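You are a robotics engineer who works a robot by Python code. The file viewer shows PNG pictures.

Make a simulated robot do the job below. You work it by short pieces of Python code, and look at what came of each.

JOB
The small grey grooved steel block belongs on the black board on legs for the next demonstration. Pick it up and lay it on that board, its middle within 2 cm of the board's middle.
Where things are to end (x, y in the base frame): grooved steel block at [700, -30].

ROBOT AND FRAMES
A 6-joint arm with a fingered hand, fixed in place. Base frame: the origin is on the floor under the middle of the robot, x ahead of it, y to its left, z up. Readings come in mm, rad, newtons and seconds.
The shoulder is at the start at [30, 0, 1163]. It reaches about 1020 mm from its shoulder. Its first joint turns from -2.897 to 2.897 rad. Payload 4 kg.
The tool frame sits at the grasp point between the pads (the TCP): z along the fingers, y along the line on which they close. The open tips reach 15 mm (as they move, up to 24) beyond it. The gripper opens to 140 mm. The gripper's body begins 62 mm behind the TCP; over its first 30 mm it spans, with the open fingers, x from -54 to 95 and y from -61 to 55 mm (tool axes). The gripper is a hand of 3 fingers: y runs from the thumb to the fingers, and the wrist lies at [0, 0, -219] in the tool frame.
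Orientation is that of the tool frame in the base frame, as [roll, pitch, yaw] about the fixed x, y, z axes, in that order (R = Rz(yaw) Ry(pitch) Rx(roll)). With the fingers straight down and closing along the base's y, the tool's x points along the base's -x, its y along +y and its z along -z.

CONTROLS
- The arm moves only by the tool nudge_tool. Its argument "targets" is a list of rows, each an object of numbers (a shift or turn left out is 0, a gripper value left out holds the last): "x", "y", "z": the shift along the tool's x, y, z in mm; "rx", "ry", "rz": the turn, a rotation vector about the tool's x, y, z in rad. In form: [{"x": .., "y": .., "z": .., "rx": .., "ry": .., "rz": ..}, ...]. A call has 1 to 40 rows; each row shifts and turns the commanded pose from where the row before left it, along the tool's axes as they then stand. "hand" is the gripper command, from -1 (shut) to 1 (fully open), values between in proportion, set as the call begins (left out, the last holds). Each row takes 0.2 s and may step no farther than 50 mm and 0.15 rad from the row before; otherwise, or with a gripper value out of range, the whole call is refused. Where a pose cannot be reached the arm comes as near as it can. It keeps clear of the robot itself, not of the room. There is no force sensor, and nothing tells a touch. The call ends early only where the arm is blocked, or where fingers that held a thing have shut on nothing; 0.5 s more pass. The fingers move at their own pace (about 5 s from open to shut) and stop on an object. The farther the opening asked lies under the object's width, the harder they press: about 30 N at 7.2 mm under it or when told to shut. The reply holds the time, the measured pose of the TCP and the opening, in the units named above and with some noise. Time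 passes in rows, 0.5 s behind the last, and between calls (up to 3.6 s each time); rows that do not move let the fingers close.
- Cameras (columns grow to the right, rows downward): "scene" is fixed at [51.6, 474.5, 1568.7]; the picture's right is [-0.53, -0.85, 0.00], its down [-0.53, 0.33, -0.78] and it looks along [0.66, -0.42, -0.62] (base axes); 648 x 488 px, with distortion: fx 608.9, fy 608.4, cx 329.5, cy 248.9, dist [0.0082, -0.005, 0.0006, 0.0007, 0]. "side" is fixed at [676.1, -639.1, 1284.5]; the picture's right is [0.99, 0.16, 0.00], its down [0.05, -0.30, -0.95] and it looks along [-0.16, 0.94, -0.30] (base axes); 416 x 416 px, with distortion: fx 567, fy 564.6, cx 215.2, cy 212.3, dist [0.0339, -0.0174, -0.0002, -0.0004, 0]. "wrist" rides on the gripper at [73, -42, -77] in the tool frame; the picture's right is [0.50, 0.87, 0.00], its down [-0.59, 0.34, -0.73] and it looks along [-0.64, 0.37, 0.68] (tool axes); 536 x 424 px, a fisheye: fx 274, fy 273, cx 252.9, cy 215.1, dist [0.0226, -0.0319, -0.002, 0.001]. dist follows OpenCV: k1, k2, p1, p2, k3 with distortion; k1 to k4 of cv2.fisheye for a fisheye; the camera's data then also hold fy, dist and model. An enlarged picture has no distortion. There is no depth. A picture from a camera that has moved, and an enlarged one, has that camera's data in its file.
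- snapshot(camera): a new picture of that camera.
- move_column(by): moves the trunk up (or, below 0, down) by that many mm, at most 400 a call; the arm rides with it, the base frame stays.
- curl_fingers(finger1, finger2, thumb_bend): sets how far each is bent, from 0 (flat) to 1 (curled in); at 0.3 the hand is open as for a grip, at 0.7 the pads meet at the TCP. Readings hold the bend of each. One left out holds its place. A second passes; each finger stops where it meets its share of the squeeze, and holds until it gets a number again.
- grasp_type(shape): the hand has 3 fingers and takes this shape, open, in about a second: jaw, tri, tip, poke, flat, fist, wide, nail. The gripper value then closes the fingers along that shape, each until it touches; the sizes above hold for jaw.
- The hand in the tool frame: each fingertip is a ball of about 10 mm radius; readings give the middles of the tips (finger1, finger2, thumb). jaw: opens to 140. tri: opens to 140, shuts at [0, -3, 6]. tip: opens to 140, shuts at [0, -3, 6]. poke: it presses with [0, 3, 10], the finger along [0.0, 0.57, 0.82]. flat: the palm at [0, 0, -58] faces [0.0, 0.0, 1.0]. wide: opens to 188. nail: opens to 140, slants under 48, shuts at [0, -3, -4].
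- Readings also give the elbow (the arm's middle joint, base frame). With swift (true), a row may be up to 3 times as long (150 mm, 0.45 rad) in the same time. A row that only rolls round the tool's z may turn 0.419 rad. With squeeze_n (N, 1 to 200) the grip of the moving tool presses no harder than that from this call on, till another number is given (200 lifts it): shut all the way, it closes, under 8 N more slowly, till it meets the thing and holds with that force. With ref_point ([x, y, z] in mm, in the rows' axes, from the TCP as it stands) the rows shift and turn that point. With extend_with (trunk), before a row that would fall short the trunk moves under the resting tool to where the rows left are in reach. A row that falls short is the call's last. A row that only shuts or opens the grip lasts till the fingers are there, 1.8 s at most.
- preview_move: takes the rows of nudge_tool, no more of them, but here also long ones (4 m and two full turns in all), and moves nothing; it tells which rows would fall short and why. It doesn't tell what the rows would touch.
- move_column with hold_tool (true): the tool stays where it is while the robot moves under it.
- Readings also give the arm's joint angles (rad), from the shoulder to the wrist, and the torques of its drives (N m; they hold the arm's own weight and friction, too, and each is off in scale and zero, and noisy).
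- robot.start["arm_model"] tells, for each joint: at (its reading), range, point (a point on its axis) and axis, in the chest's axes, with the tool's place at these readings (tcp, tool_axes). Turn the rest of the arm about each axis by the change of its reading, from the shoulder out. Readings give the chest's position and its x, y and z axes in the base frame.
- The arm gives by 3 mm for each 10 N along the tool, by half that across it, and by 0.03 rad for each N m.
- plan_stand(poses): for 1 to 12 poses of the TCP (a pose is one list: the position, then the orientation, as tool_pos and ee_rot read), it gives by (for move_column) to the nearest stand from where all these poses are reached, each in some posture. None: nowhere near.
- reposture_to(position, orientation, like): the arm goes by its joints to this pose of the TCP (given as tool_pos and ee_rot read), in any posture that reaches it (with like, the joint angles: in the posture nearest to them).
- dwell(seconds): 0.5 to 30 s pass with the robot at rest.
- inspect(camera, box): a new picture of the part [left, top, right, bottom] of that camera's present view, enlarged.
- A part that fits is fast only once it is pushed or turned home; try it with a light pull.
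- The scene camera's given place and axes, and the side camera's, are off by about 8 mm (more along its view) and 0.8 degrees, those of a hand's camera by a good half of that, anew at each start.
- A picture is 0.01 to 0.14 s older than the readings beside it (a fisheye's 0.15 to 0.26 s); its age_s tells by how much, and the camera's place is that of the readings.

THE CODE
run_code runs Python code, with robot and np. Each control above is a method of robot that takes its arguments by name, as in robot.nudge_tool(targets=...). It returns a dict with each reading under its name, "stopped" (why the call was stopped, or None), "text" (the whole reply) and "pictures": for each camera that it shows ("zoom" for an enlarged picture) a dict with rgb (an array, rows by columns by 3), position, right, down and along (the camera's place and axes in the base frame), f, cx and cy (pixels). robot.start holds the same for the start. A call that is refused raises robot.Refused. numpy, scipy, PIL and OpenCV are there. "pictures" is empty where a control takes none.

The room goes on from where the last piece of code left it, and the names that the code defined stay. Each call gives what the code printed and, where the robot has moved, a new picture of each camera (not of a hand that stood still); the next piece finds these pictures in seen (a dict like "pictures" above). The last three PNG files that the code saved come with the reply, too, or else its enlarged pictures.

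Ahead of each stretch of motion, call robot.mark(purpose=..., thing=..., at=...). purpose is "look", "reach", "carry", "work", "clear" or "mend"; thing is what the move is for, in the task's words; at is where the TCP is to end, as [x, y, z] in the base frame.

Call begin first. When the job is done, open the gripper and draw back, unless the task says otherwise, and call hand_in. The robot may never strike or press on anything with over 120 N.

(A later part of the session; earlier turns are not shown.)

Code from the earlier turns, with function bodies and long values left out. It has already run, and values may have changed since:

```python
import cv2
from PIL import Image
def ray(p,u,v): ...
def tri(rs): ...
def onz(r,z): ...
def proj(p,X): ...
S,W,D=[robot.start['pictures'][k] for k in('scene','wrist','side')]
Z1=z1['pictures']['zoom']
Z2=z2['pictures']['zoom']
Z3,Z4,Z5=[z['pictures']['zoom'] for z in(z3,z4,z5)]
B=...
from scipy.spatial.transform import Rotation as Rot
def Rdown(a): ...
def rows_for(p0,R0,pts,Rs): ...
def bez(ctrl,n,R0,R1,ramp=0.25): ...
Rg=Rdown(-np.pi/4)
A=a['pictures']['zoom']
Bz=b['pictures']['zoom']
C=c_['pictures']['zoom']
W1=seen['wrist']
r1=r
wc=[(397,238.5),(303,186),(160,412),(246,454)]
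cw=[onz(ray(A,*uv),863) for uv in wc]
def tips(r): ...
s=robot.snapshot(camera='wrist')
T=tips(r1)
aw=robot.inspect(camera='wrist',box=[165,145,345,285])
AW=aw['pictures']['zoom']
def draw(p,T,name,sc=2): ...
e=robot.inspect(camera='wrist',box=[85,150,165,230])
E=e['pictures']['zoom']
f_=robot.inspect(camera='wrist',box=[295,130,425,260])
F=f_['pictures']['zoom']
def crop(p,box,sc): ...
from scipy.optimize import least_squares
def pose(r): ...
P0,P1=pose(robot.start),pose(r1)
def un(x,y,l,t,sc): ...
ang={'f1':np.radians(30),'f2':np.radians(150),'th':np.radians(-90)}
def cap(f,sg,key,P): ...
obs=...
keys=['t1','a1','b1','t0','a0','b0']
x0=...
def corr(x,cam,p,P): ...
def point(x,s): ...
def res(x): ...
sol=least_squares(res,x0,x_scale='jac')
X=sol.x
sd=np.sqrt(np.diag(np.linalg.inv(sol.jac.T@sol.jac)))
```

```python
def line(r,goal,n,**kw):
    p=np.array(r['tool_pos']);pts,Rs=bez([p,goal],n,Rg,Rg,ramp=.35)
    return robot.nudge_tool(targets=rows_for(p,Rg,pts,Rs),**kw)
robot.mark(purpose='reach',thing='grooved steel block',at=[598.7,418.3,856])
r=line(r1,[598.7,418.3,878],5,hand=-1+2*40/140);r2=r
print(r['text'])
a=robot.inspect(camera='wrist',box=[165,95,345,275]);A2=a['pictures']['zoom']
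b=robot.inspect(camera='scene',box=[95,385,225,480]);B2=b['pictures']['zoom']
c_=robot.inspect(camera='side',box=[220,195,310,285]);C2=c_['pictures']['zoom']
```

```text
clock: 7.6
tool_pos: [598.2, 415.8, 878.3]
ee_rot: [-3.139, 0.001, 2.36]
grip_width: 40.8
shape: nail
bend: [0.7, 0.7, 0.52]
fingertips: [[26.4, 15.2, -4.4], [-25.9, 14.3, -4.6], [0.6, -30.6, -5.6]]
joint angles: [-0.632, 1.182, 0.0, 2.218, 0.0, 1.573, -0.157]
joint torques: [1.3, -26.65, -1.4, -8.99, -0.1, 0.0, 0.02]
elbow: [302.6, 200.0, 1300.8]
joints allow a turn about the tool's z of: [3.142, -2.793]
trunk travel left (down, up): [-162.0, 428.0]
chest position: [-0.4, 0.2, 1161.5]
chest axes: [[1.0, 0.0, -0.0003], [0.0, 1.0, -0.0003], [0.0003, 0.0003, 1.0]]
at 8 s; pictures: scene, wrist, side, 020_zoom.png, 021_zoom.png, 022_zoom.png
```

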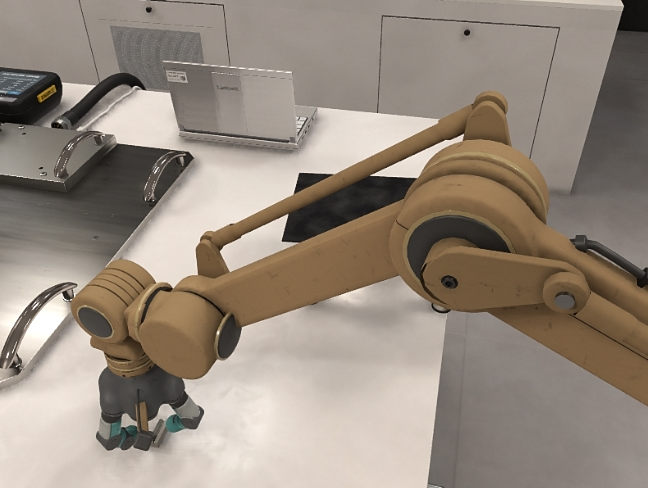

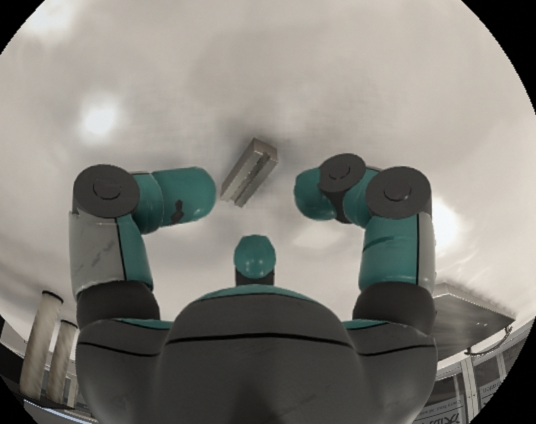

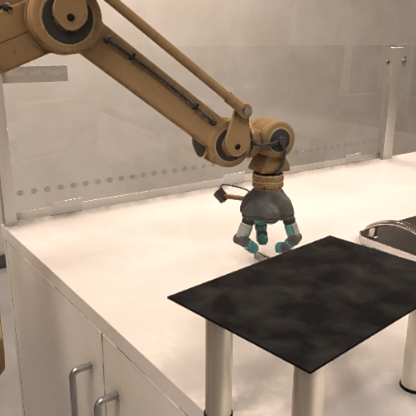

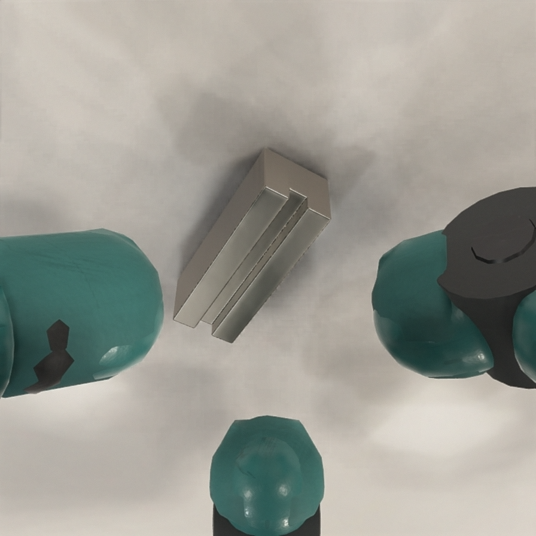

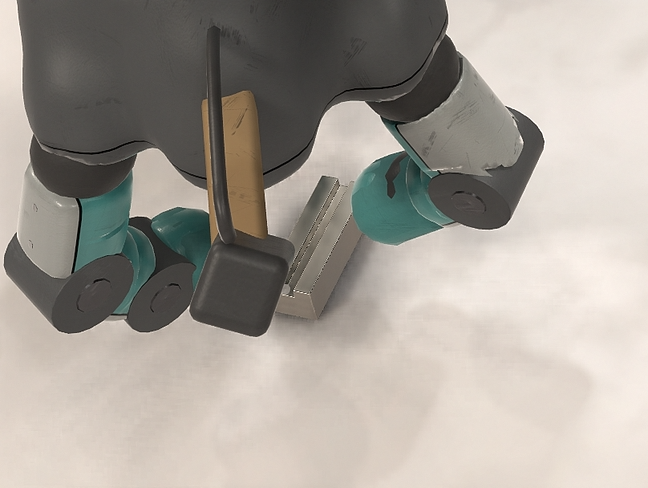

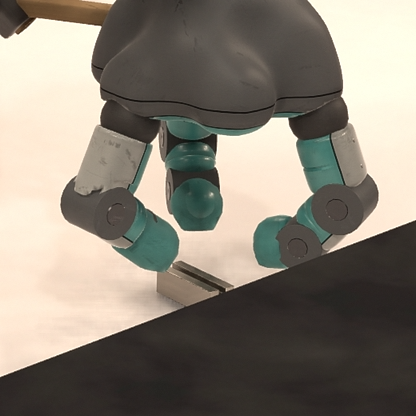

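```python
print({k:v for k,v in a.items() if k!='pictures'})
print(A2['position'],seen['wrist']['position'],A['position'],W1['position'],E['position'])
P2=pose(r2)
for P,cam in((P0,W),(P1,A),(P1,E),(P2,A2)): print(P[1].inv().apply(cam['position']-P[0]))
q=corr(X,'w',A2,P2)
ob2=[((-1,1,1),(330,219)),((-1,-1,1),(265,186)),((1,-1,1),(173.5,319)),((1,1,1),(232,342.5)),((-1,-1,0),(266,147.5)),((-1,1,0),(327,179))]
for k,uv in ob2: print(proj(q,point(X,('blk',)+k)),uv)
def f2(v):
    x=X.copy();x[18:22]=v;return np.concatenate([proj(q,point(x,('blk',)+k))-uv for k,uv in ob2])
s2=least_squares(f2,X[18:22]);print(s2.x,s2.fun, 'tool frame',P2[1].inv().apply(s2.x[:3]-P2[0]))
qd=corr(X,'d',C2,None);qs=corr(X,'s',B2,None)
T=tips(r2)
for t in T: print(t,proj(qd,t),proj(qd,t-[0,0,10]),proj(qs,t),proj(q,t))
```

```text
{'stopped': None, 'text': '2.69 times; it has an f, cx and cy of its own', '2.69 times; it has an f, cx and cy of its own': ''}
[518.2 437.7 957.2] [518.2 437.7 957.2] [ 514.1  433.7 1000.9] [ 514.1  433.7 1000.9] [ 514.1  433.7 1000.9]
[ 73.068 -42.738 -77.625]
[ 72.762 -43.26  -77.347]
[ 72.762 -43.26  -77.347]
[ 72.131 -41.013 -78.866]
[327.467 208.824] (330, 219)
[262.305 175.705] (265, 186)
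[170.327 311.068] (173.5, 319)
[228.586 334.796] (232, 342.5)
[262.355 136.779] (266, 147.5)
[323.508 169.252] (327, 179)
[596.833 414.747 857.693  -0.786] [ 0.322 -0.144  0.769  0.388  0.356  0.216 -0.362  0.032 -0.401 -0.436 -0.784 -0.055] tool frame [ 0.249 -1.657 20.611]
[590.173 445.196 882.634] [192.329 196.262] [191.611 217.577] [191.801 241.628] [430.365 308.764]
[626.662 407.717 882.889] [270.582 231.001] [269.624 253.007] [283.718  82.158] [251.209 479.487]
[576.225 394.517 883.979] [148.959 231.78 ] [148.328 253.883] [395.394 189.507] [ 73.713 311.346]
at 8 s; pictures: none, as the robot has not moved
```

```python
r=robot.nudge_tool(targets=[dict(x=.5,y=.8,z=6),dict(x=.5,y=.8,z=9),dict(z=5.5),dict(z=2.5)]);r3=r
print(r['text'])
a=robot.inspect(camera='wrist',box=[165,115,345,295]);A3=a['pictures']['zoom']
b=robot.inspect(camera='scene',box=[95,385,225,480]);B3=b['pictures']['zoom']
c_=robot.inspect(camera='side',box=[220,195,310,285]);C3=c_['pictures']['zoom']
print(A3['position'])
```

```text
clock: 8.5
tool_pos: [598.4, 417.4, 857.5]
ee_rot: [-3.141, 0.001, 2.358]
grip_width: 41.2
shape: nail
bend: [0.7, 0.7, 0.52]
fingertips: [[26.4, 15.2, -4.4], [-25.9, 14.3, -4.6], [0.6, -30.6, -5.6]]
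joint angles: [-0.634, 1.227, 0.0, 2.243, 0.0, 1.573, -0.155]
joint torques: [1.59, -25.48, -1.41, -8.21, -0.14, -0.14, 0.04]
elbow: [307.1, 201.2, 1284.9]
joints allow a turn about the tool's z of: [3.142, -2.793]
trunk travel left (down, up): [-162.0, 428.0]
chest position: [-0.6, 0.1, 1161.6]
chest axes: [[1.0, 0.0, -0.0001], [0.0, 1.0, -0.0001], [0.0001, 0.0001, 1.0]]
[516.7 438.4 933.8]
at 9 s; pictures: scene, wrist, side, 025_zoom.png, 026_zoom.png, 027_zoom.png
```

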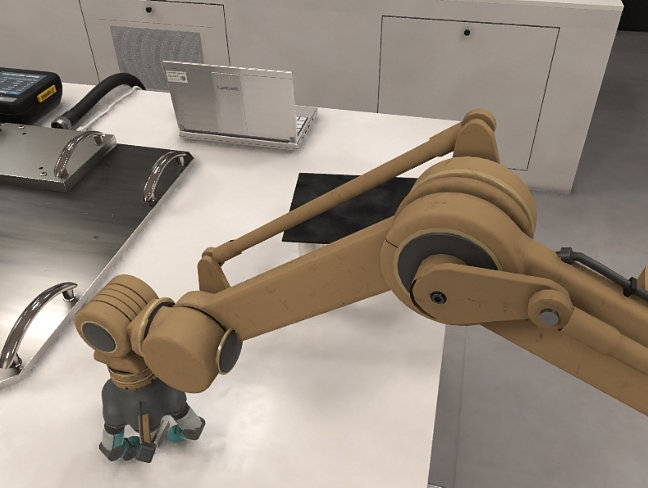

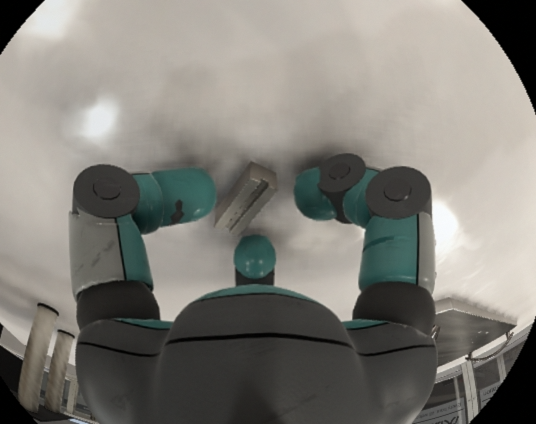

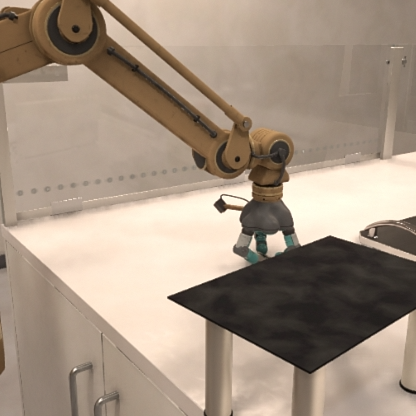

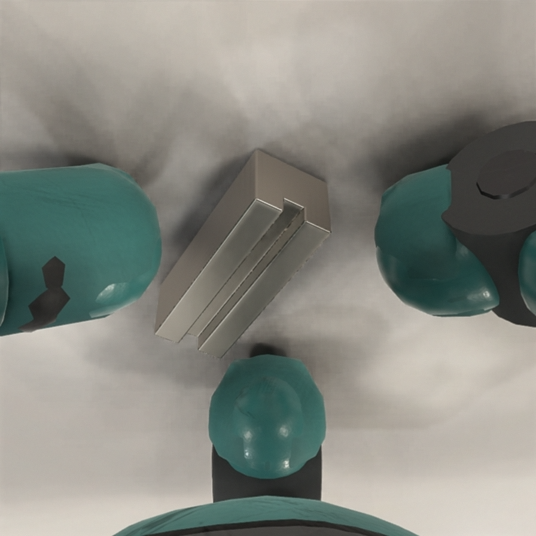

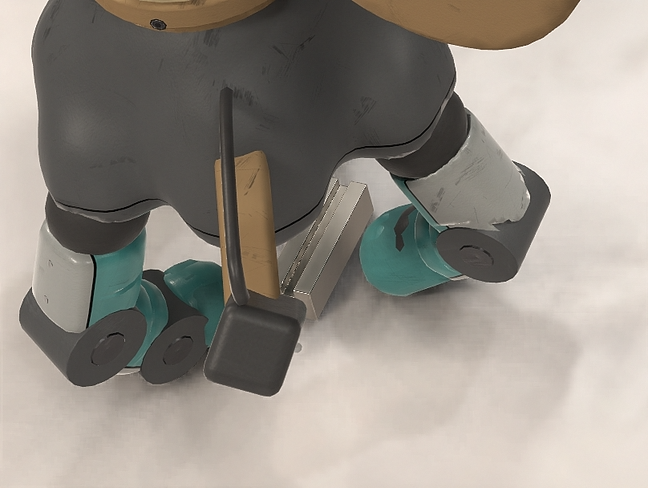

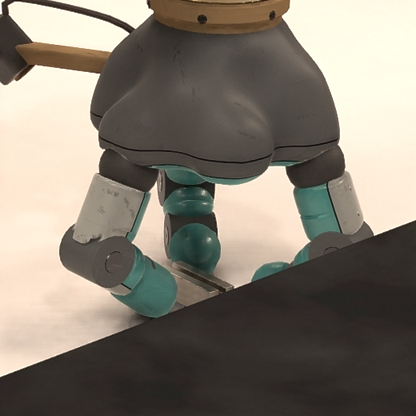

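```python
r=robot.nudge_tool(targets=[{}],hand=-1,squeeze_n=8);r4=r
print(r['text'])
a=robot.inspect(camera='wrist',box=[165,115,345,295]);A4=a['pictures']['zoom']
c_=robot.inspect(camera='side',box=[220,195,310,285]);C4=c_['pictures']['zoom']
```

```text
clock: 10.1
tool_pos: [599.1, 418.2, 856.0]
ee_rot: [-3.139, 0.0, 2.36]
grip_width: 21.6
shape: nail
bend: [0.76, 0.76, 0.58]
fingertips: [[15.9, 9.8, -5.6], [-16.3, 9.4, -6.0], [0.1, -21.1, -4.9]]
joint angles: [-0.634, 1.229, 0.0, 2.243, 0.0, 1.573, -0.155]
joint torques: [1.4, -25.38, -1.46, -8.24, 0.05, -0.19, -0.05]
elbow: [307.6, 202.2, 1281.1]
joints allow a turn about the tool's z of: [3.142, -2.793]
trunk travel left (down, up): [-162.0, 428.0]
chest position: [-0.5, 0.1, 1161.5]
chest axes: [[1.0, 0.0, -0.0002], [0.0, 1.0, -0.0002], [0.0002, 0.0002, 1.0]]
at 10 s; pictures: scene, wrist, side, 030_zoom.png, 031_zoom.png
```

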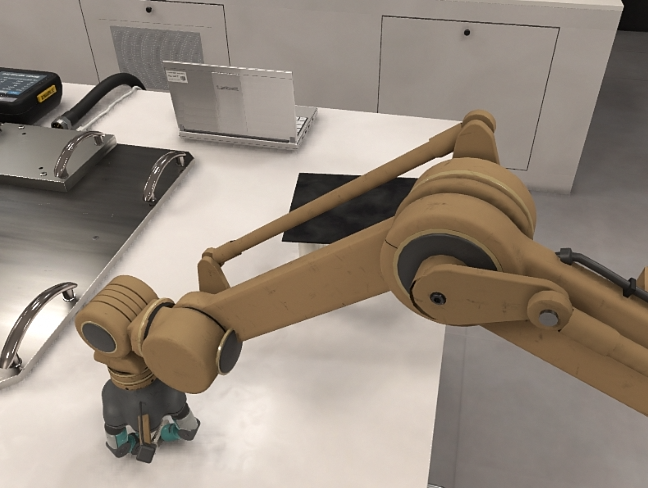

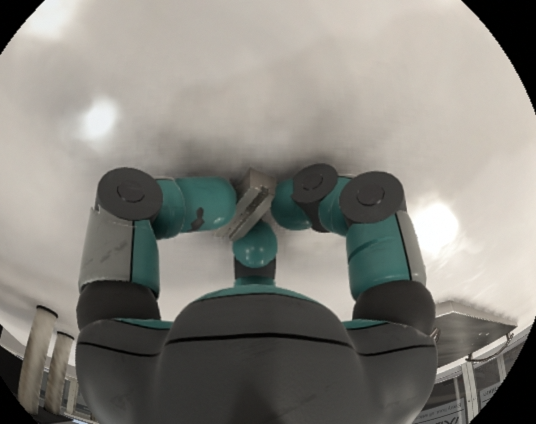

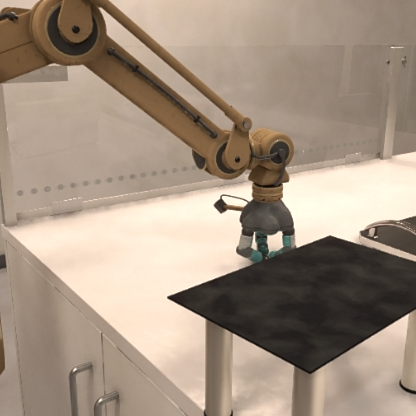

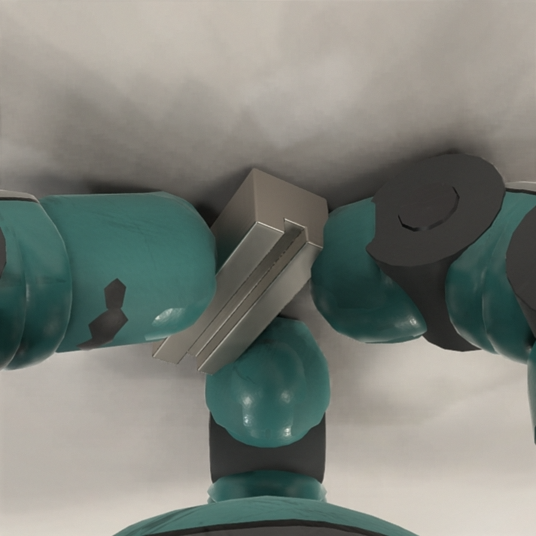

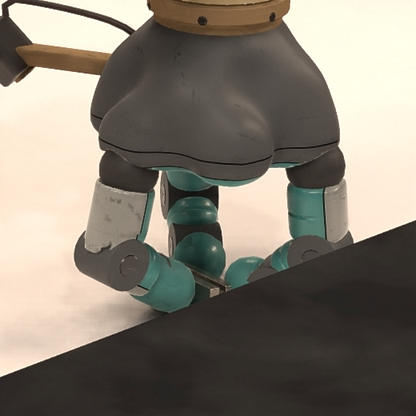

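```python
robot.mark(purpose='carry',thing='grooved steel block',at=[703,-24,1011])
r=robot.nudge_tool(targets=[dict(z=-4),dict(z=-8),dict(z=-8),dict(z=-8),dict(z=-8)]);r5=r
print(r['text'])
a=robot.inspect(camera='wrist',box=[165,115,345,295]);A5=a['pictures']['zoom']
c_=robot.inspect(camera='side',box=[228,205,298,275]);C5=c_['pictures']['zoom']
b=robot.inspect(camera='scene',box=[95,375,225,470]);B5=b['pictures']['zoom']
```

```text
clock: 11.6
tool_pos: [600.3, 418.8, 890.4]
ee_rot: [-3.139, 0.0, 2.359]
grip_width: 21.6
shape: nail
bend: [0.76, 0.76, 0.58]
fingertips: [[15.6, 8.9, -5.2], [-16.0, 9.0, -5.1], [-0.4, -21.0, -6.2]]
joint angles: [-0.634, 1.164, 0.0, 2.199, 0.0, 1.571, -0.154]
joint torques: [1.65, -25.81, -1.43, -9.05, -0.02, -0.1, -0.03]
elbow: [300.8, 200.0, 1307.9]
joints allow a turn about the tool's z of: [3.142, -2.793]
trunk travel left (down, up): [-162.0, 428.0]
chest position: [-0.3, 0.2, 1161.5]
chest axes: [[1.0, 0.0, -0.0003], [0.0, 1.0, -0.0003], [0.0003, 0.0003, 1.0]]
at 12 s; pictures: scene, wrist, side, 034_zoom.png, 035_zoom.png, 036_zoom.png
```

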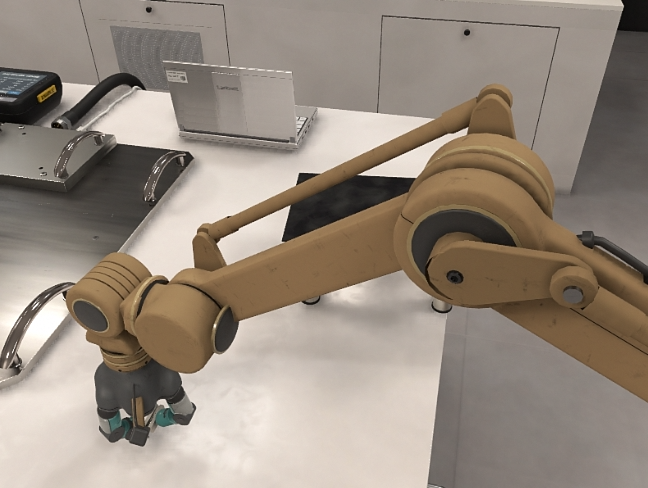

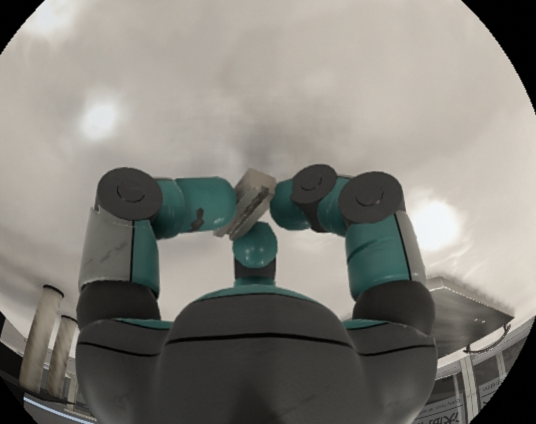

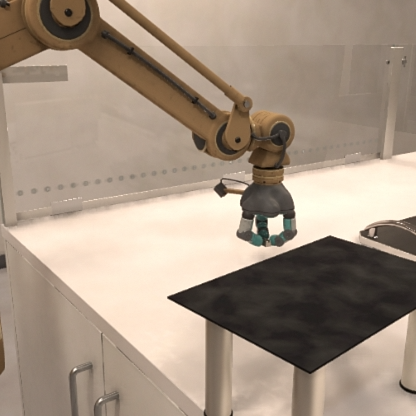

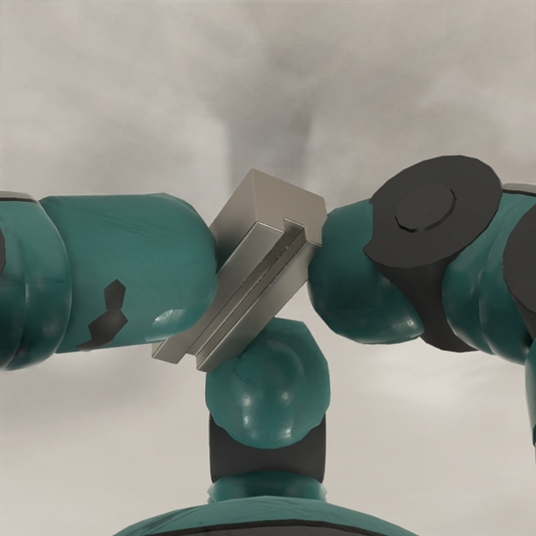

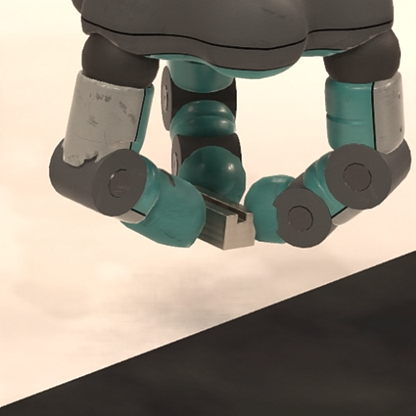

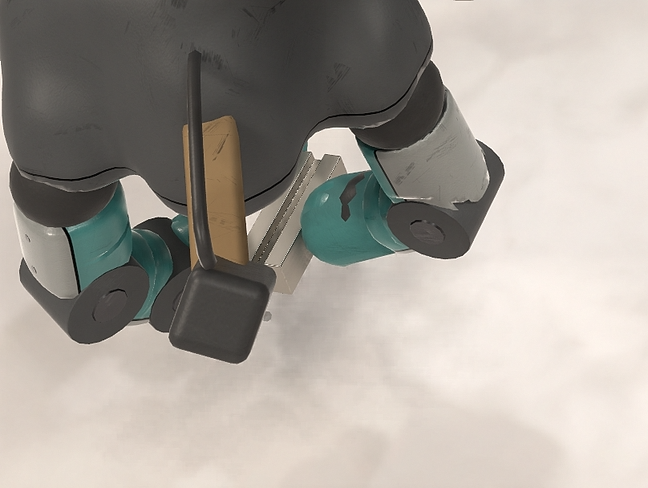

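```python
p=np.array([599.8,418.4,891.2])
goal=np.array([703.4,-24.6,1026.])
pts,Rs=bez([p,[600,418,1150],[690,40,1150],goal],22,Rg,Rg)
print(pts.round(0))
rows=rows_for(p,Rg,pts,Rs)
assert all(q[2]>1060 for q in pts if 40<q[1]<290)
pv=robot.preview_move(targets=rows)['text'];print(pv)
assert 'every row is in reach' in pv
robot.mark(purpose='carry',thing='grooved steel block',at=[703.4,-24.6,1010.5])
r=robot.nudge_tool(targets=rows);r6=r
print(r['text'])
a=robot.inspect(camera='wrist',box=[165,115,345,295]);A6=a['pictures']['zoom']
u,v=proj(D,[700,-28,1025]);c_=robot.inspect(camera='side',box=[int(u-75),int(v-85),int(u+75),int(v+65)]);C6=c_['pictures']['zoom']
b=robot.inspect(camera='scene',box=[270,110,500,285]);B6=b['pictures']['zoom']
print(A6['position'])
```

```text
[[ 600.  418.  894.]
 [ 600.  418.  904.]
 [ 600.  417.  921.]
 [ 601.  413.  943.]
 [ 603.  404.  972.]
 [ 607.  387. 1004.]
 [ 612.  365. 1032.]
 [ 619.  339. 1055.]
 [ 626.  308. 1074.]
 [ 634.  276. 1088.]
 [ 642.  242. 1098.]
 [ 650.  207. 1104.]
 [ 658.  172. 1107.]
 [ 666.  137. 1106.]
 [ 675.  102. 1101.]
 [ 683.   68. 1092.]
 [ 690.   35. 1079.]
 [ 696.   10. 1064.]
 [ 700.   -7. 1050.]
 [ 702.  -18. 1037.]
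 [ 703.  -23. 1029.]
 [ 703.  -25. 1026.]]
every row is in reach
fingertips at the last pose, as now bent (base frame): [[698.0, -7.0, 1032.0], [720.0, -29.0, 1032.0], [688.0, -39.0, 1033.0]]
clock: 17.1
tool_pos: [701.5, -23.3, 1026.7]
ee_rot: [-3.139, -0.001, 2.36]
grip_width: 21.9
shape: nail
bend: [0.76, 0.76, 0.58]
fingertips: [[16.4, 9.1, -6.1], [-16.0, 10.0, -5.8], [-0.4, -21.0, -6.2]]
joint angles: [0.037, 0.853, 0.0, 2.056, 0.0, 1.571, -0.824]
joint torques: [1.54, -23.48, -1.28, -9.89, -0.12, -0.02, -0.01]
elbow: [303.1, -11.1, 1402.5]
joints allow a turn about the tool's z of: [3.84, -2.094]
trunk travel left (down, up): [-162.0, 428.0]
chest position: [-0.3, 0.0, 1161.5]
chest axes: [[1.0, 0.0, -0.0004], [0.0, 1.0, -0.0001], [0.0004, 0.0001, 1.0]]
[ 622.7   -2.9 1103.9]
at 17 s; pictures: scene, wrist, side, 040_zoom.png, 041_zoom.png, 042_zoom.png
```

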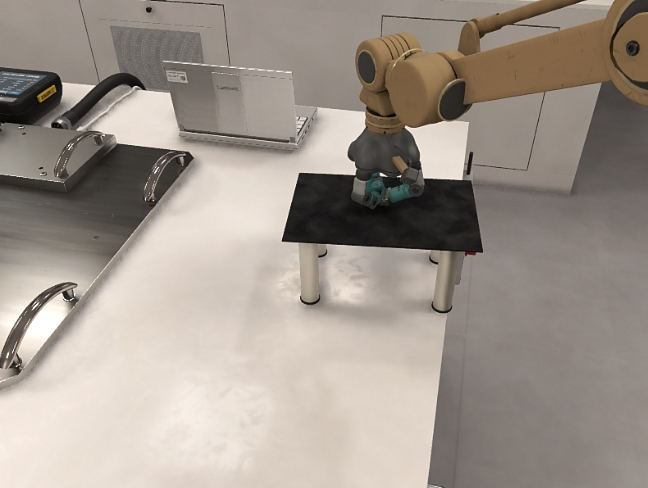

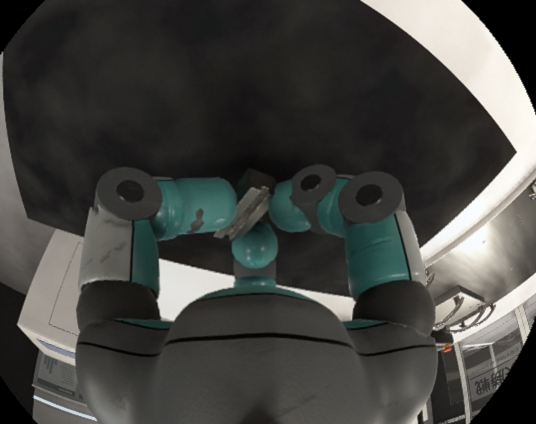

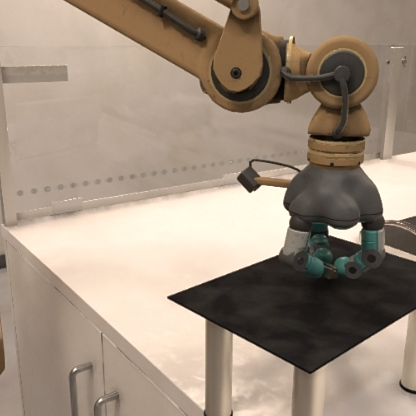

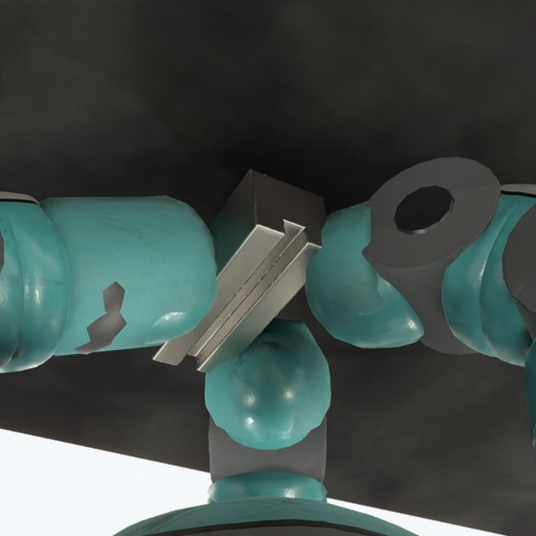

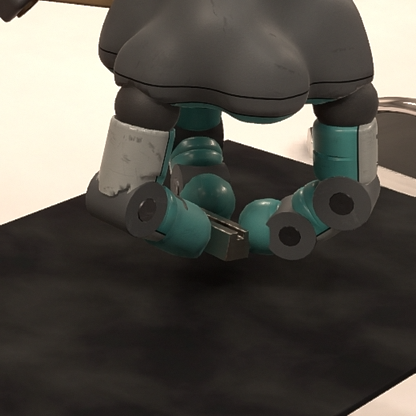

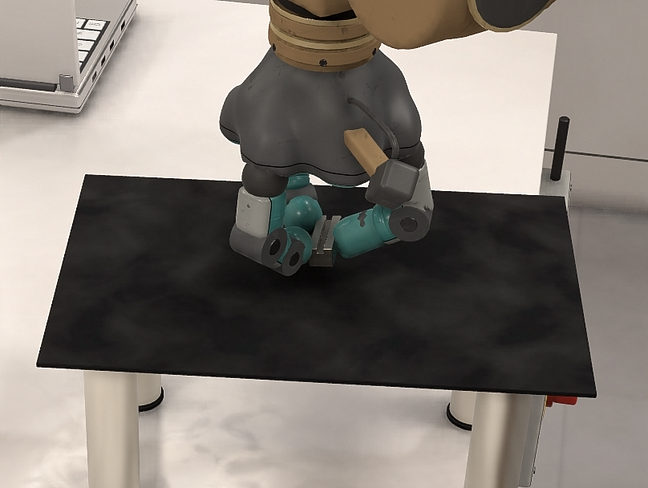

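```python
P6=pose(r6)
q=corr(X,'w',seen['wrist'],P6)
print(tri([ray(q,516,152),ray(corr(X,'s',Z3,None),37,252),ray(corr(X,'d',Z4,None),282,134)]))
print(tri([ray(q,27,218),ray(corr(X,'s',Z3,None),564,85),ray(corr(X,'d',Z4,None),251,347)]))
qd=corr(X,'d',C6,None);qs=corr(X,'s',B6,None);qw=corr(X,'w',A6,P6)
ob=[(qw,(-1,-1,1),(257,224)),(qw,(-1,1,1),(321,246)),(qw,(1,-1,1),(152,360)),(qw,(-1,-1,0),(251,169)),(qd,(1,-1,0),(226,261)),(qd,(1,1,0),(248,257)),(qd,(1,1,1),(249,233)),(qs,(-1,-1,1),(332,251)),(qs,(-1,1,1),(311,251)),(qs,(1,-1,1),(341,215))]
def bp(v,k): return v[:3]+(Rot.from_rotvec(v[3:])*Rot.from_euler('z',-np.pi/4)).apply(np.array([k[0],k[1],2*k[2]-1])*X[22:25]/2)
s3=least_squares(lambda v:np.concatenate([proj(q,bp(v,k))-uv for q,k,uv in ob]),[700,-28,1021,0,0,0.]);print(s3.x,s3.fun.round(1))
print([bp(s3.x,(i,j,0))[2]-X[48] for i in(-1,1) for j in(-1,1)])
```

```text
(array([712.5, 152.9, 999.2]), [2.5, 1.4, 1.3])
(array([ 686.4, -203.5,  999.4]), [2.4, 1.1, 1.3])
[ 698.243  -27.974 1023.79    -0.108    0.157   -0.014] [-1.6  0.1 10.   0.9 -5.4 -4.2 -7.1 -7.3  3.3 -1.3  3.2  0.9  9.1 -3.3 -3.4 -7.8 -5.  -7.1 -2.  -3.2]
[np.float64(20.415278596734765), np.float64(17.989587621595547), np.float64(19.22268870598566), np.float64(16.79699773084633)]
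at 17 s; pictures: none, as the robot has not moved
```

```python
r=robot.nudge_tool(targets=[dict(z=4),dict(z=6),dict(z=4),dict(z=2.3)]);r7=r
print(r['text'])
a=robot.inspect(camera='wrist',box=[165,115,345,295]);A7=a['pictures']['zoom']
c_=robot.inspect(camera='side',box=[int(u-60),int(v-50),int(u+60),int(v+70)]);C7=c_['pictures']['zoom']
print(A7['position'])
```

```text
clock: 18.2
tool_pos: [702.8, -23.5, 1010.3]
ee_rot: [-3.138, 0.001, 2.359]
grip_width: 21.4
shape: nail
bend: [0.77, 0.76, 0.58]
fingertips: [[16.4, 9.1, -6.1], [-16.0, 10.0, -5.8], [0.0, -21.1, -4.4]]
joint angles: [0.035, 0.88, 0.0, 2.084, 0.0, 1.571, -0.824]
joint torques: [1.48, -24.8, -1.22, -9.27, -0.11, -0.04, -0.02]
elbow: [311.2, -11.7, 1395.3]
joints allow a turn about the tool's z of: [3.84, -2.094]
trunk travel left (down, up): [-162.0, 428.0]
chest position: [-0.3, 0.0, 1161.5]
chest axes: [[1.0, 0.0, -0.0004], [0.0, 1.0, -0.0001], [0.0004, 0.0001, 1.0]]
[ 622.5   -3.  1086.5]
at 18 s; pictures: scene, wrist, side, 045_zoom.png, 046_zoom.png
```

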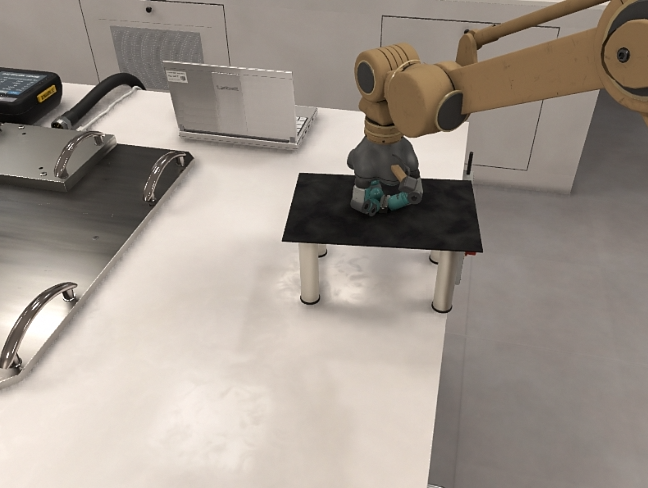

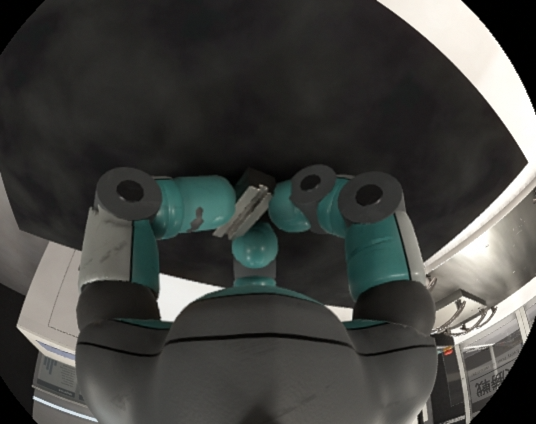

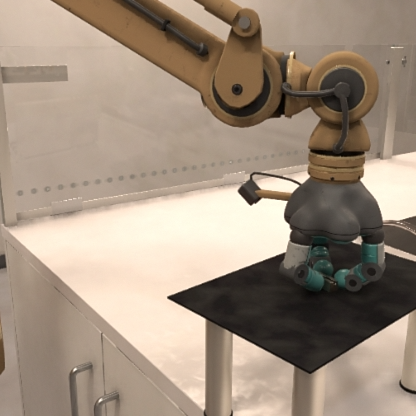

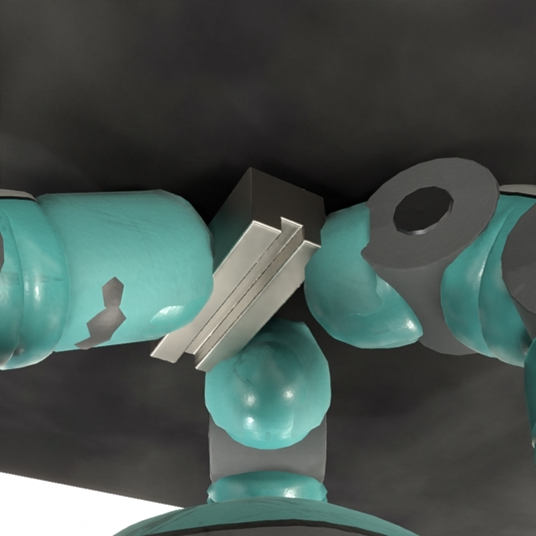

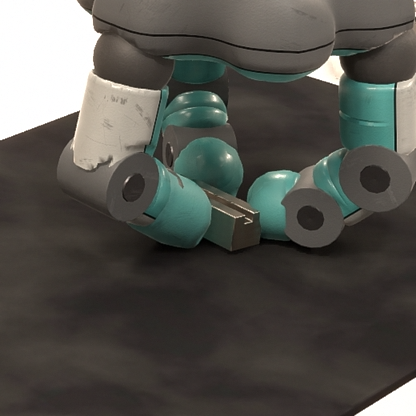

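```python
robot.mark(purpose='clear',thing='grooved steel block',at=[703,-24,1140])
r=robot.nudge_tool(targets=[{}],hand=-1+2*42/140);print(r['text'])
if r['grip_width']>36:
    r=robot.nudge_tool(targets=[dict(z=-d) for d in(6,12,18,22,22,20,15,10,5)],hand=1);print(r['text'])
c_=robot.inspect(camera='side',box=[int(u-40),int(v-20),int(u+40),int(v+60)]);C8=c_['pictures']['zoom']
b=robot.inspect(camera='scene',box=[270,110,500,285]);B8=b['pictures']['zoom']
```

```text
clock: 19.6
tool_pos: [702.8, -23.5, 1010.8]
ee_rot: [-3.14, 0.001, 2.36]
grip_width: 43.6
shape: nail
bend: [0.69, 0.69, 0.5]
fingertips: [[26.4, 13.9, -4.4], [-26.4, 15.2, -4.3], [-0.4, -32.5, -4.9]]
joint angles: [0.035, 0.88, 0.0, 2.084, 0.0, 1.573, -0.824]
joint torques: [1.71, -23.4, -1.1, -9.27, -0.11, -0.01, 0.01]
elbow: [311.2, -11.7, 1395.3]
joints allow a turn about the tool's z of: [3.84, -2.094]
trunk travel left (down, up): [-162.0, 428.0]
chest position: [-0.3, 0.0, 1161.5]
chest axes: [[1.0, 0.0, -0.0003], [0.0, 1.0, -0.0001], [0.0003, 0.0001, 1.0]]
clock: 21.9
tool_pos: [701.3, -23.2, 1143.3]
ee_rot: [-3.14, 0.001, 2.36]
grip_width: 140.2
shape: nail
bend: [0.29, 0.29, 0.3]
fingertips: [[69.6, 39.5, 6.4], [-69.6, 40.4, 5.2], [0.2, -79.5, 5.8]]
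joint angles: [0.033, 0.735, 0.0, 1.782, 0.0, 1.573, -0.822]
joint torques: [1.47, -22.99, -1.36, -10.28, -0.07, -0.08, 0.01]
elbow: [273.6, -6.4, 1429.7]
joints allow a turn about the tool's z of: [3.84, -2.094]
trunk travel left (down, up): [-162.0, 428.0]
chest position: [-0.5, 0.0, 1161.5]
chest axes: [[1.0, 0.0, -0.0002], [0.0, 1.0, -0.0001], [0.0002, 0.0001, 1.0]]
at 22 s; pictures: scene, wrist, side, 050_zoom.png, 051_zoom.png
```

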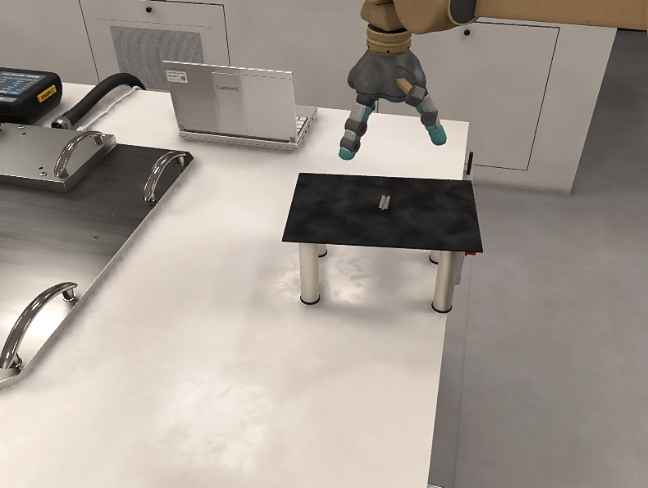

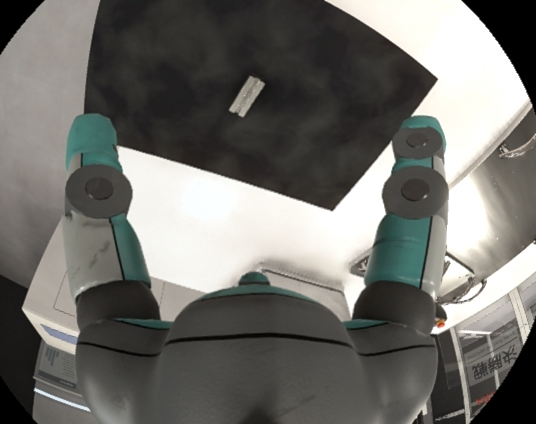

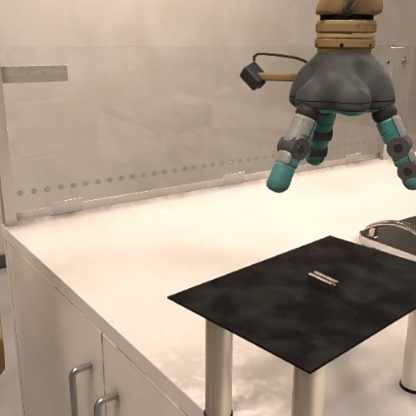

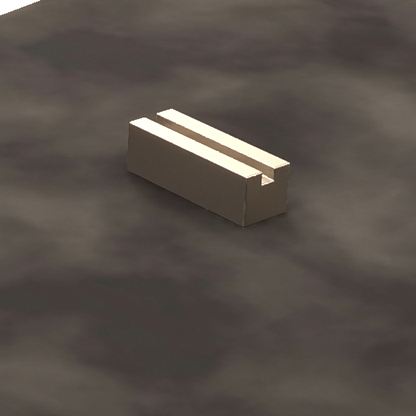

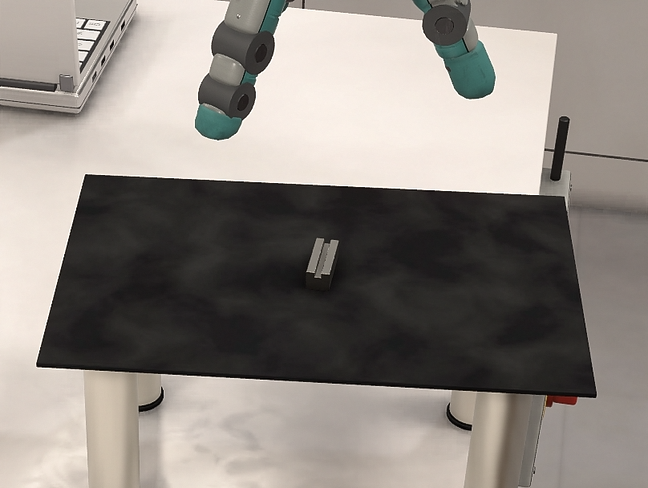

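```python
m=tri([ray(corr(X,'s',B8,None),323,256),ray(corr(X,'d',C8,None),209,143)]);print(m)
print('to board middle',np.linalg.norm(m[0][:2]-X[40:48].reshape(4,2).mean(0)),'to given',np.linalg.norm(m[0][:2]-[700,-30]))
```

```text
(array([ 697.7,  -27.6, 1011.1]), [0.0, 0.0])
to board middle 2.7626347303563947 to given 3.3241540277188997
at 22 s; pictures: none, as the robot has not moved
```

Request:
hand_in()

```text
Handed in.
```

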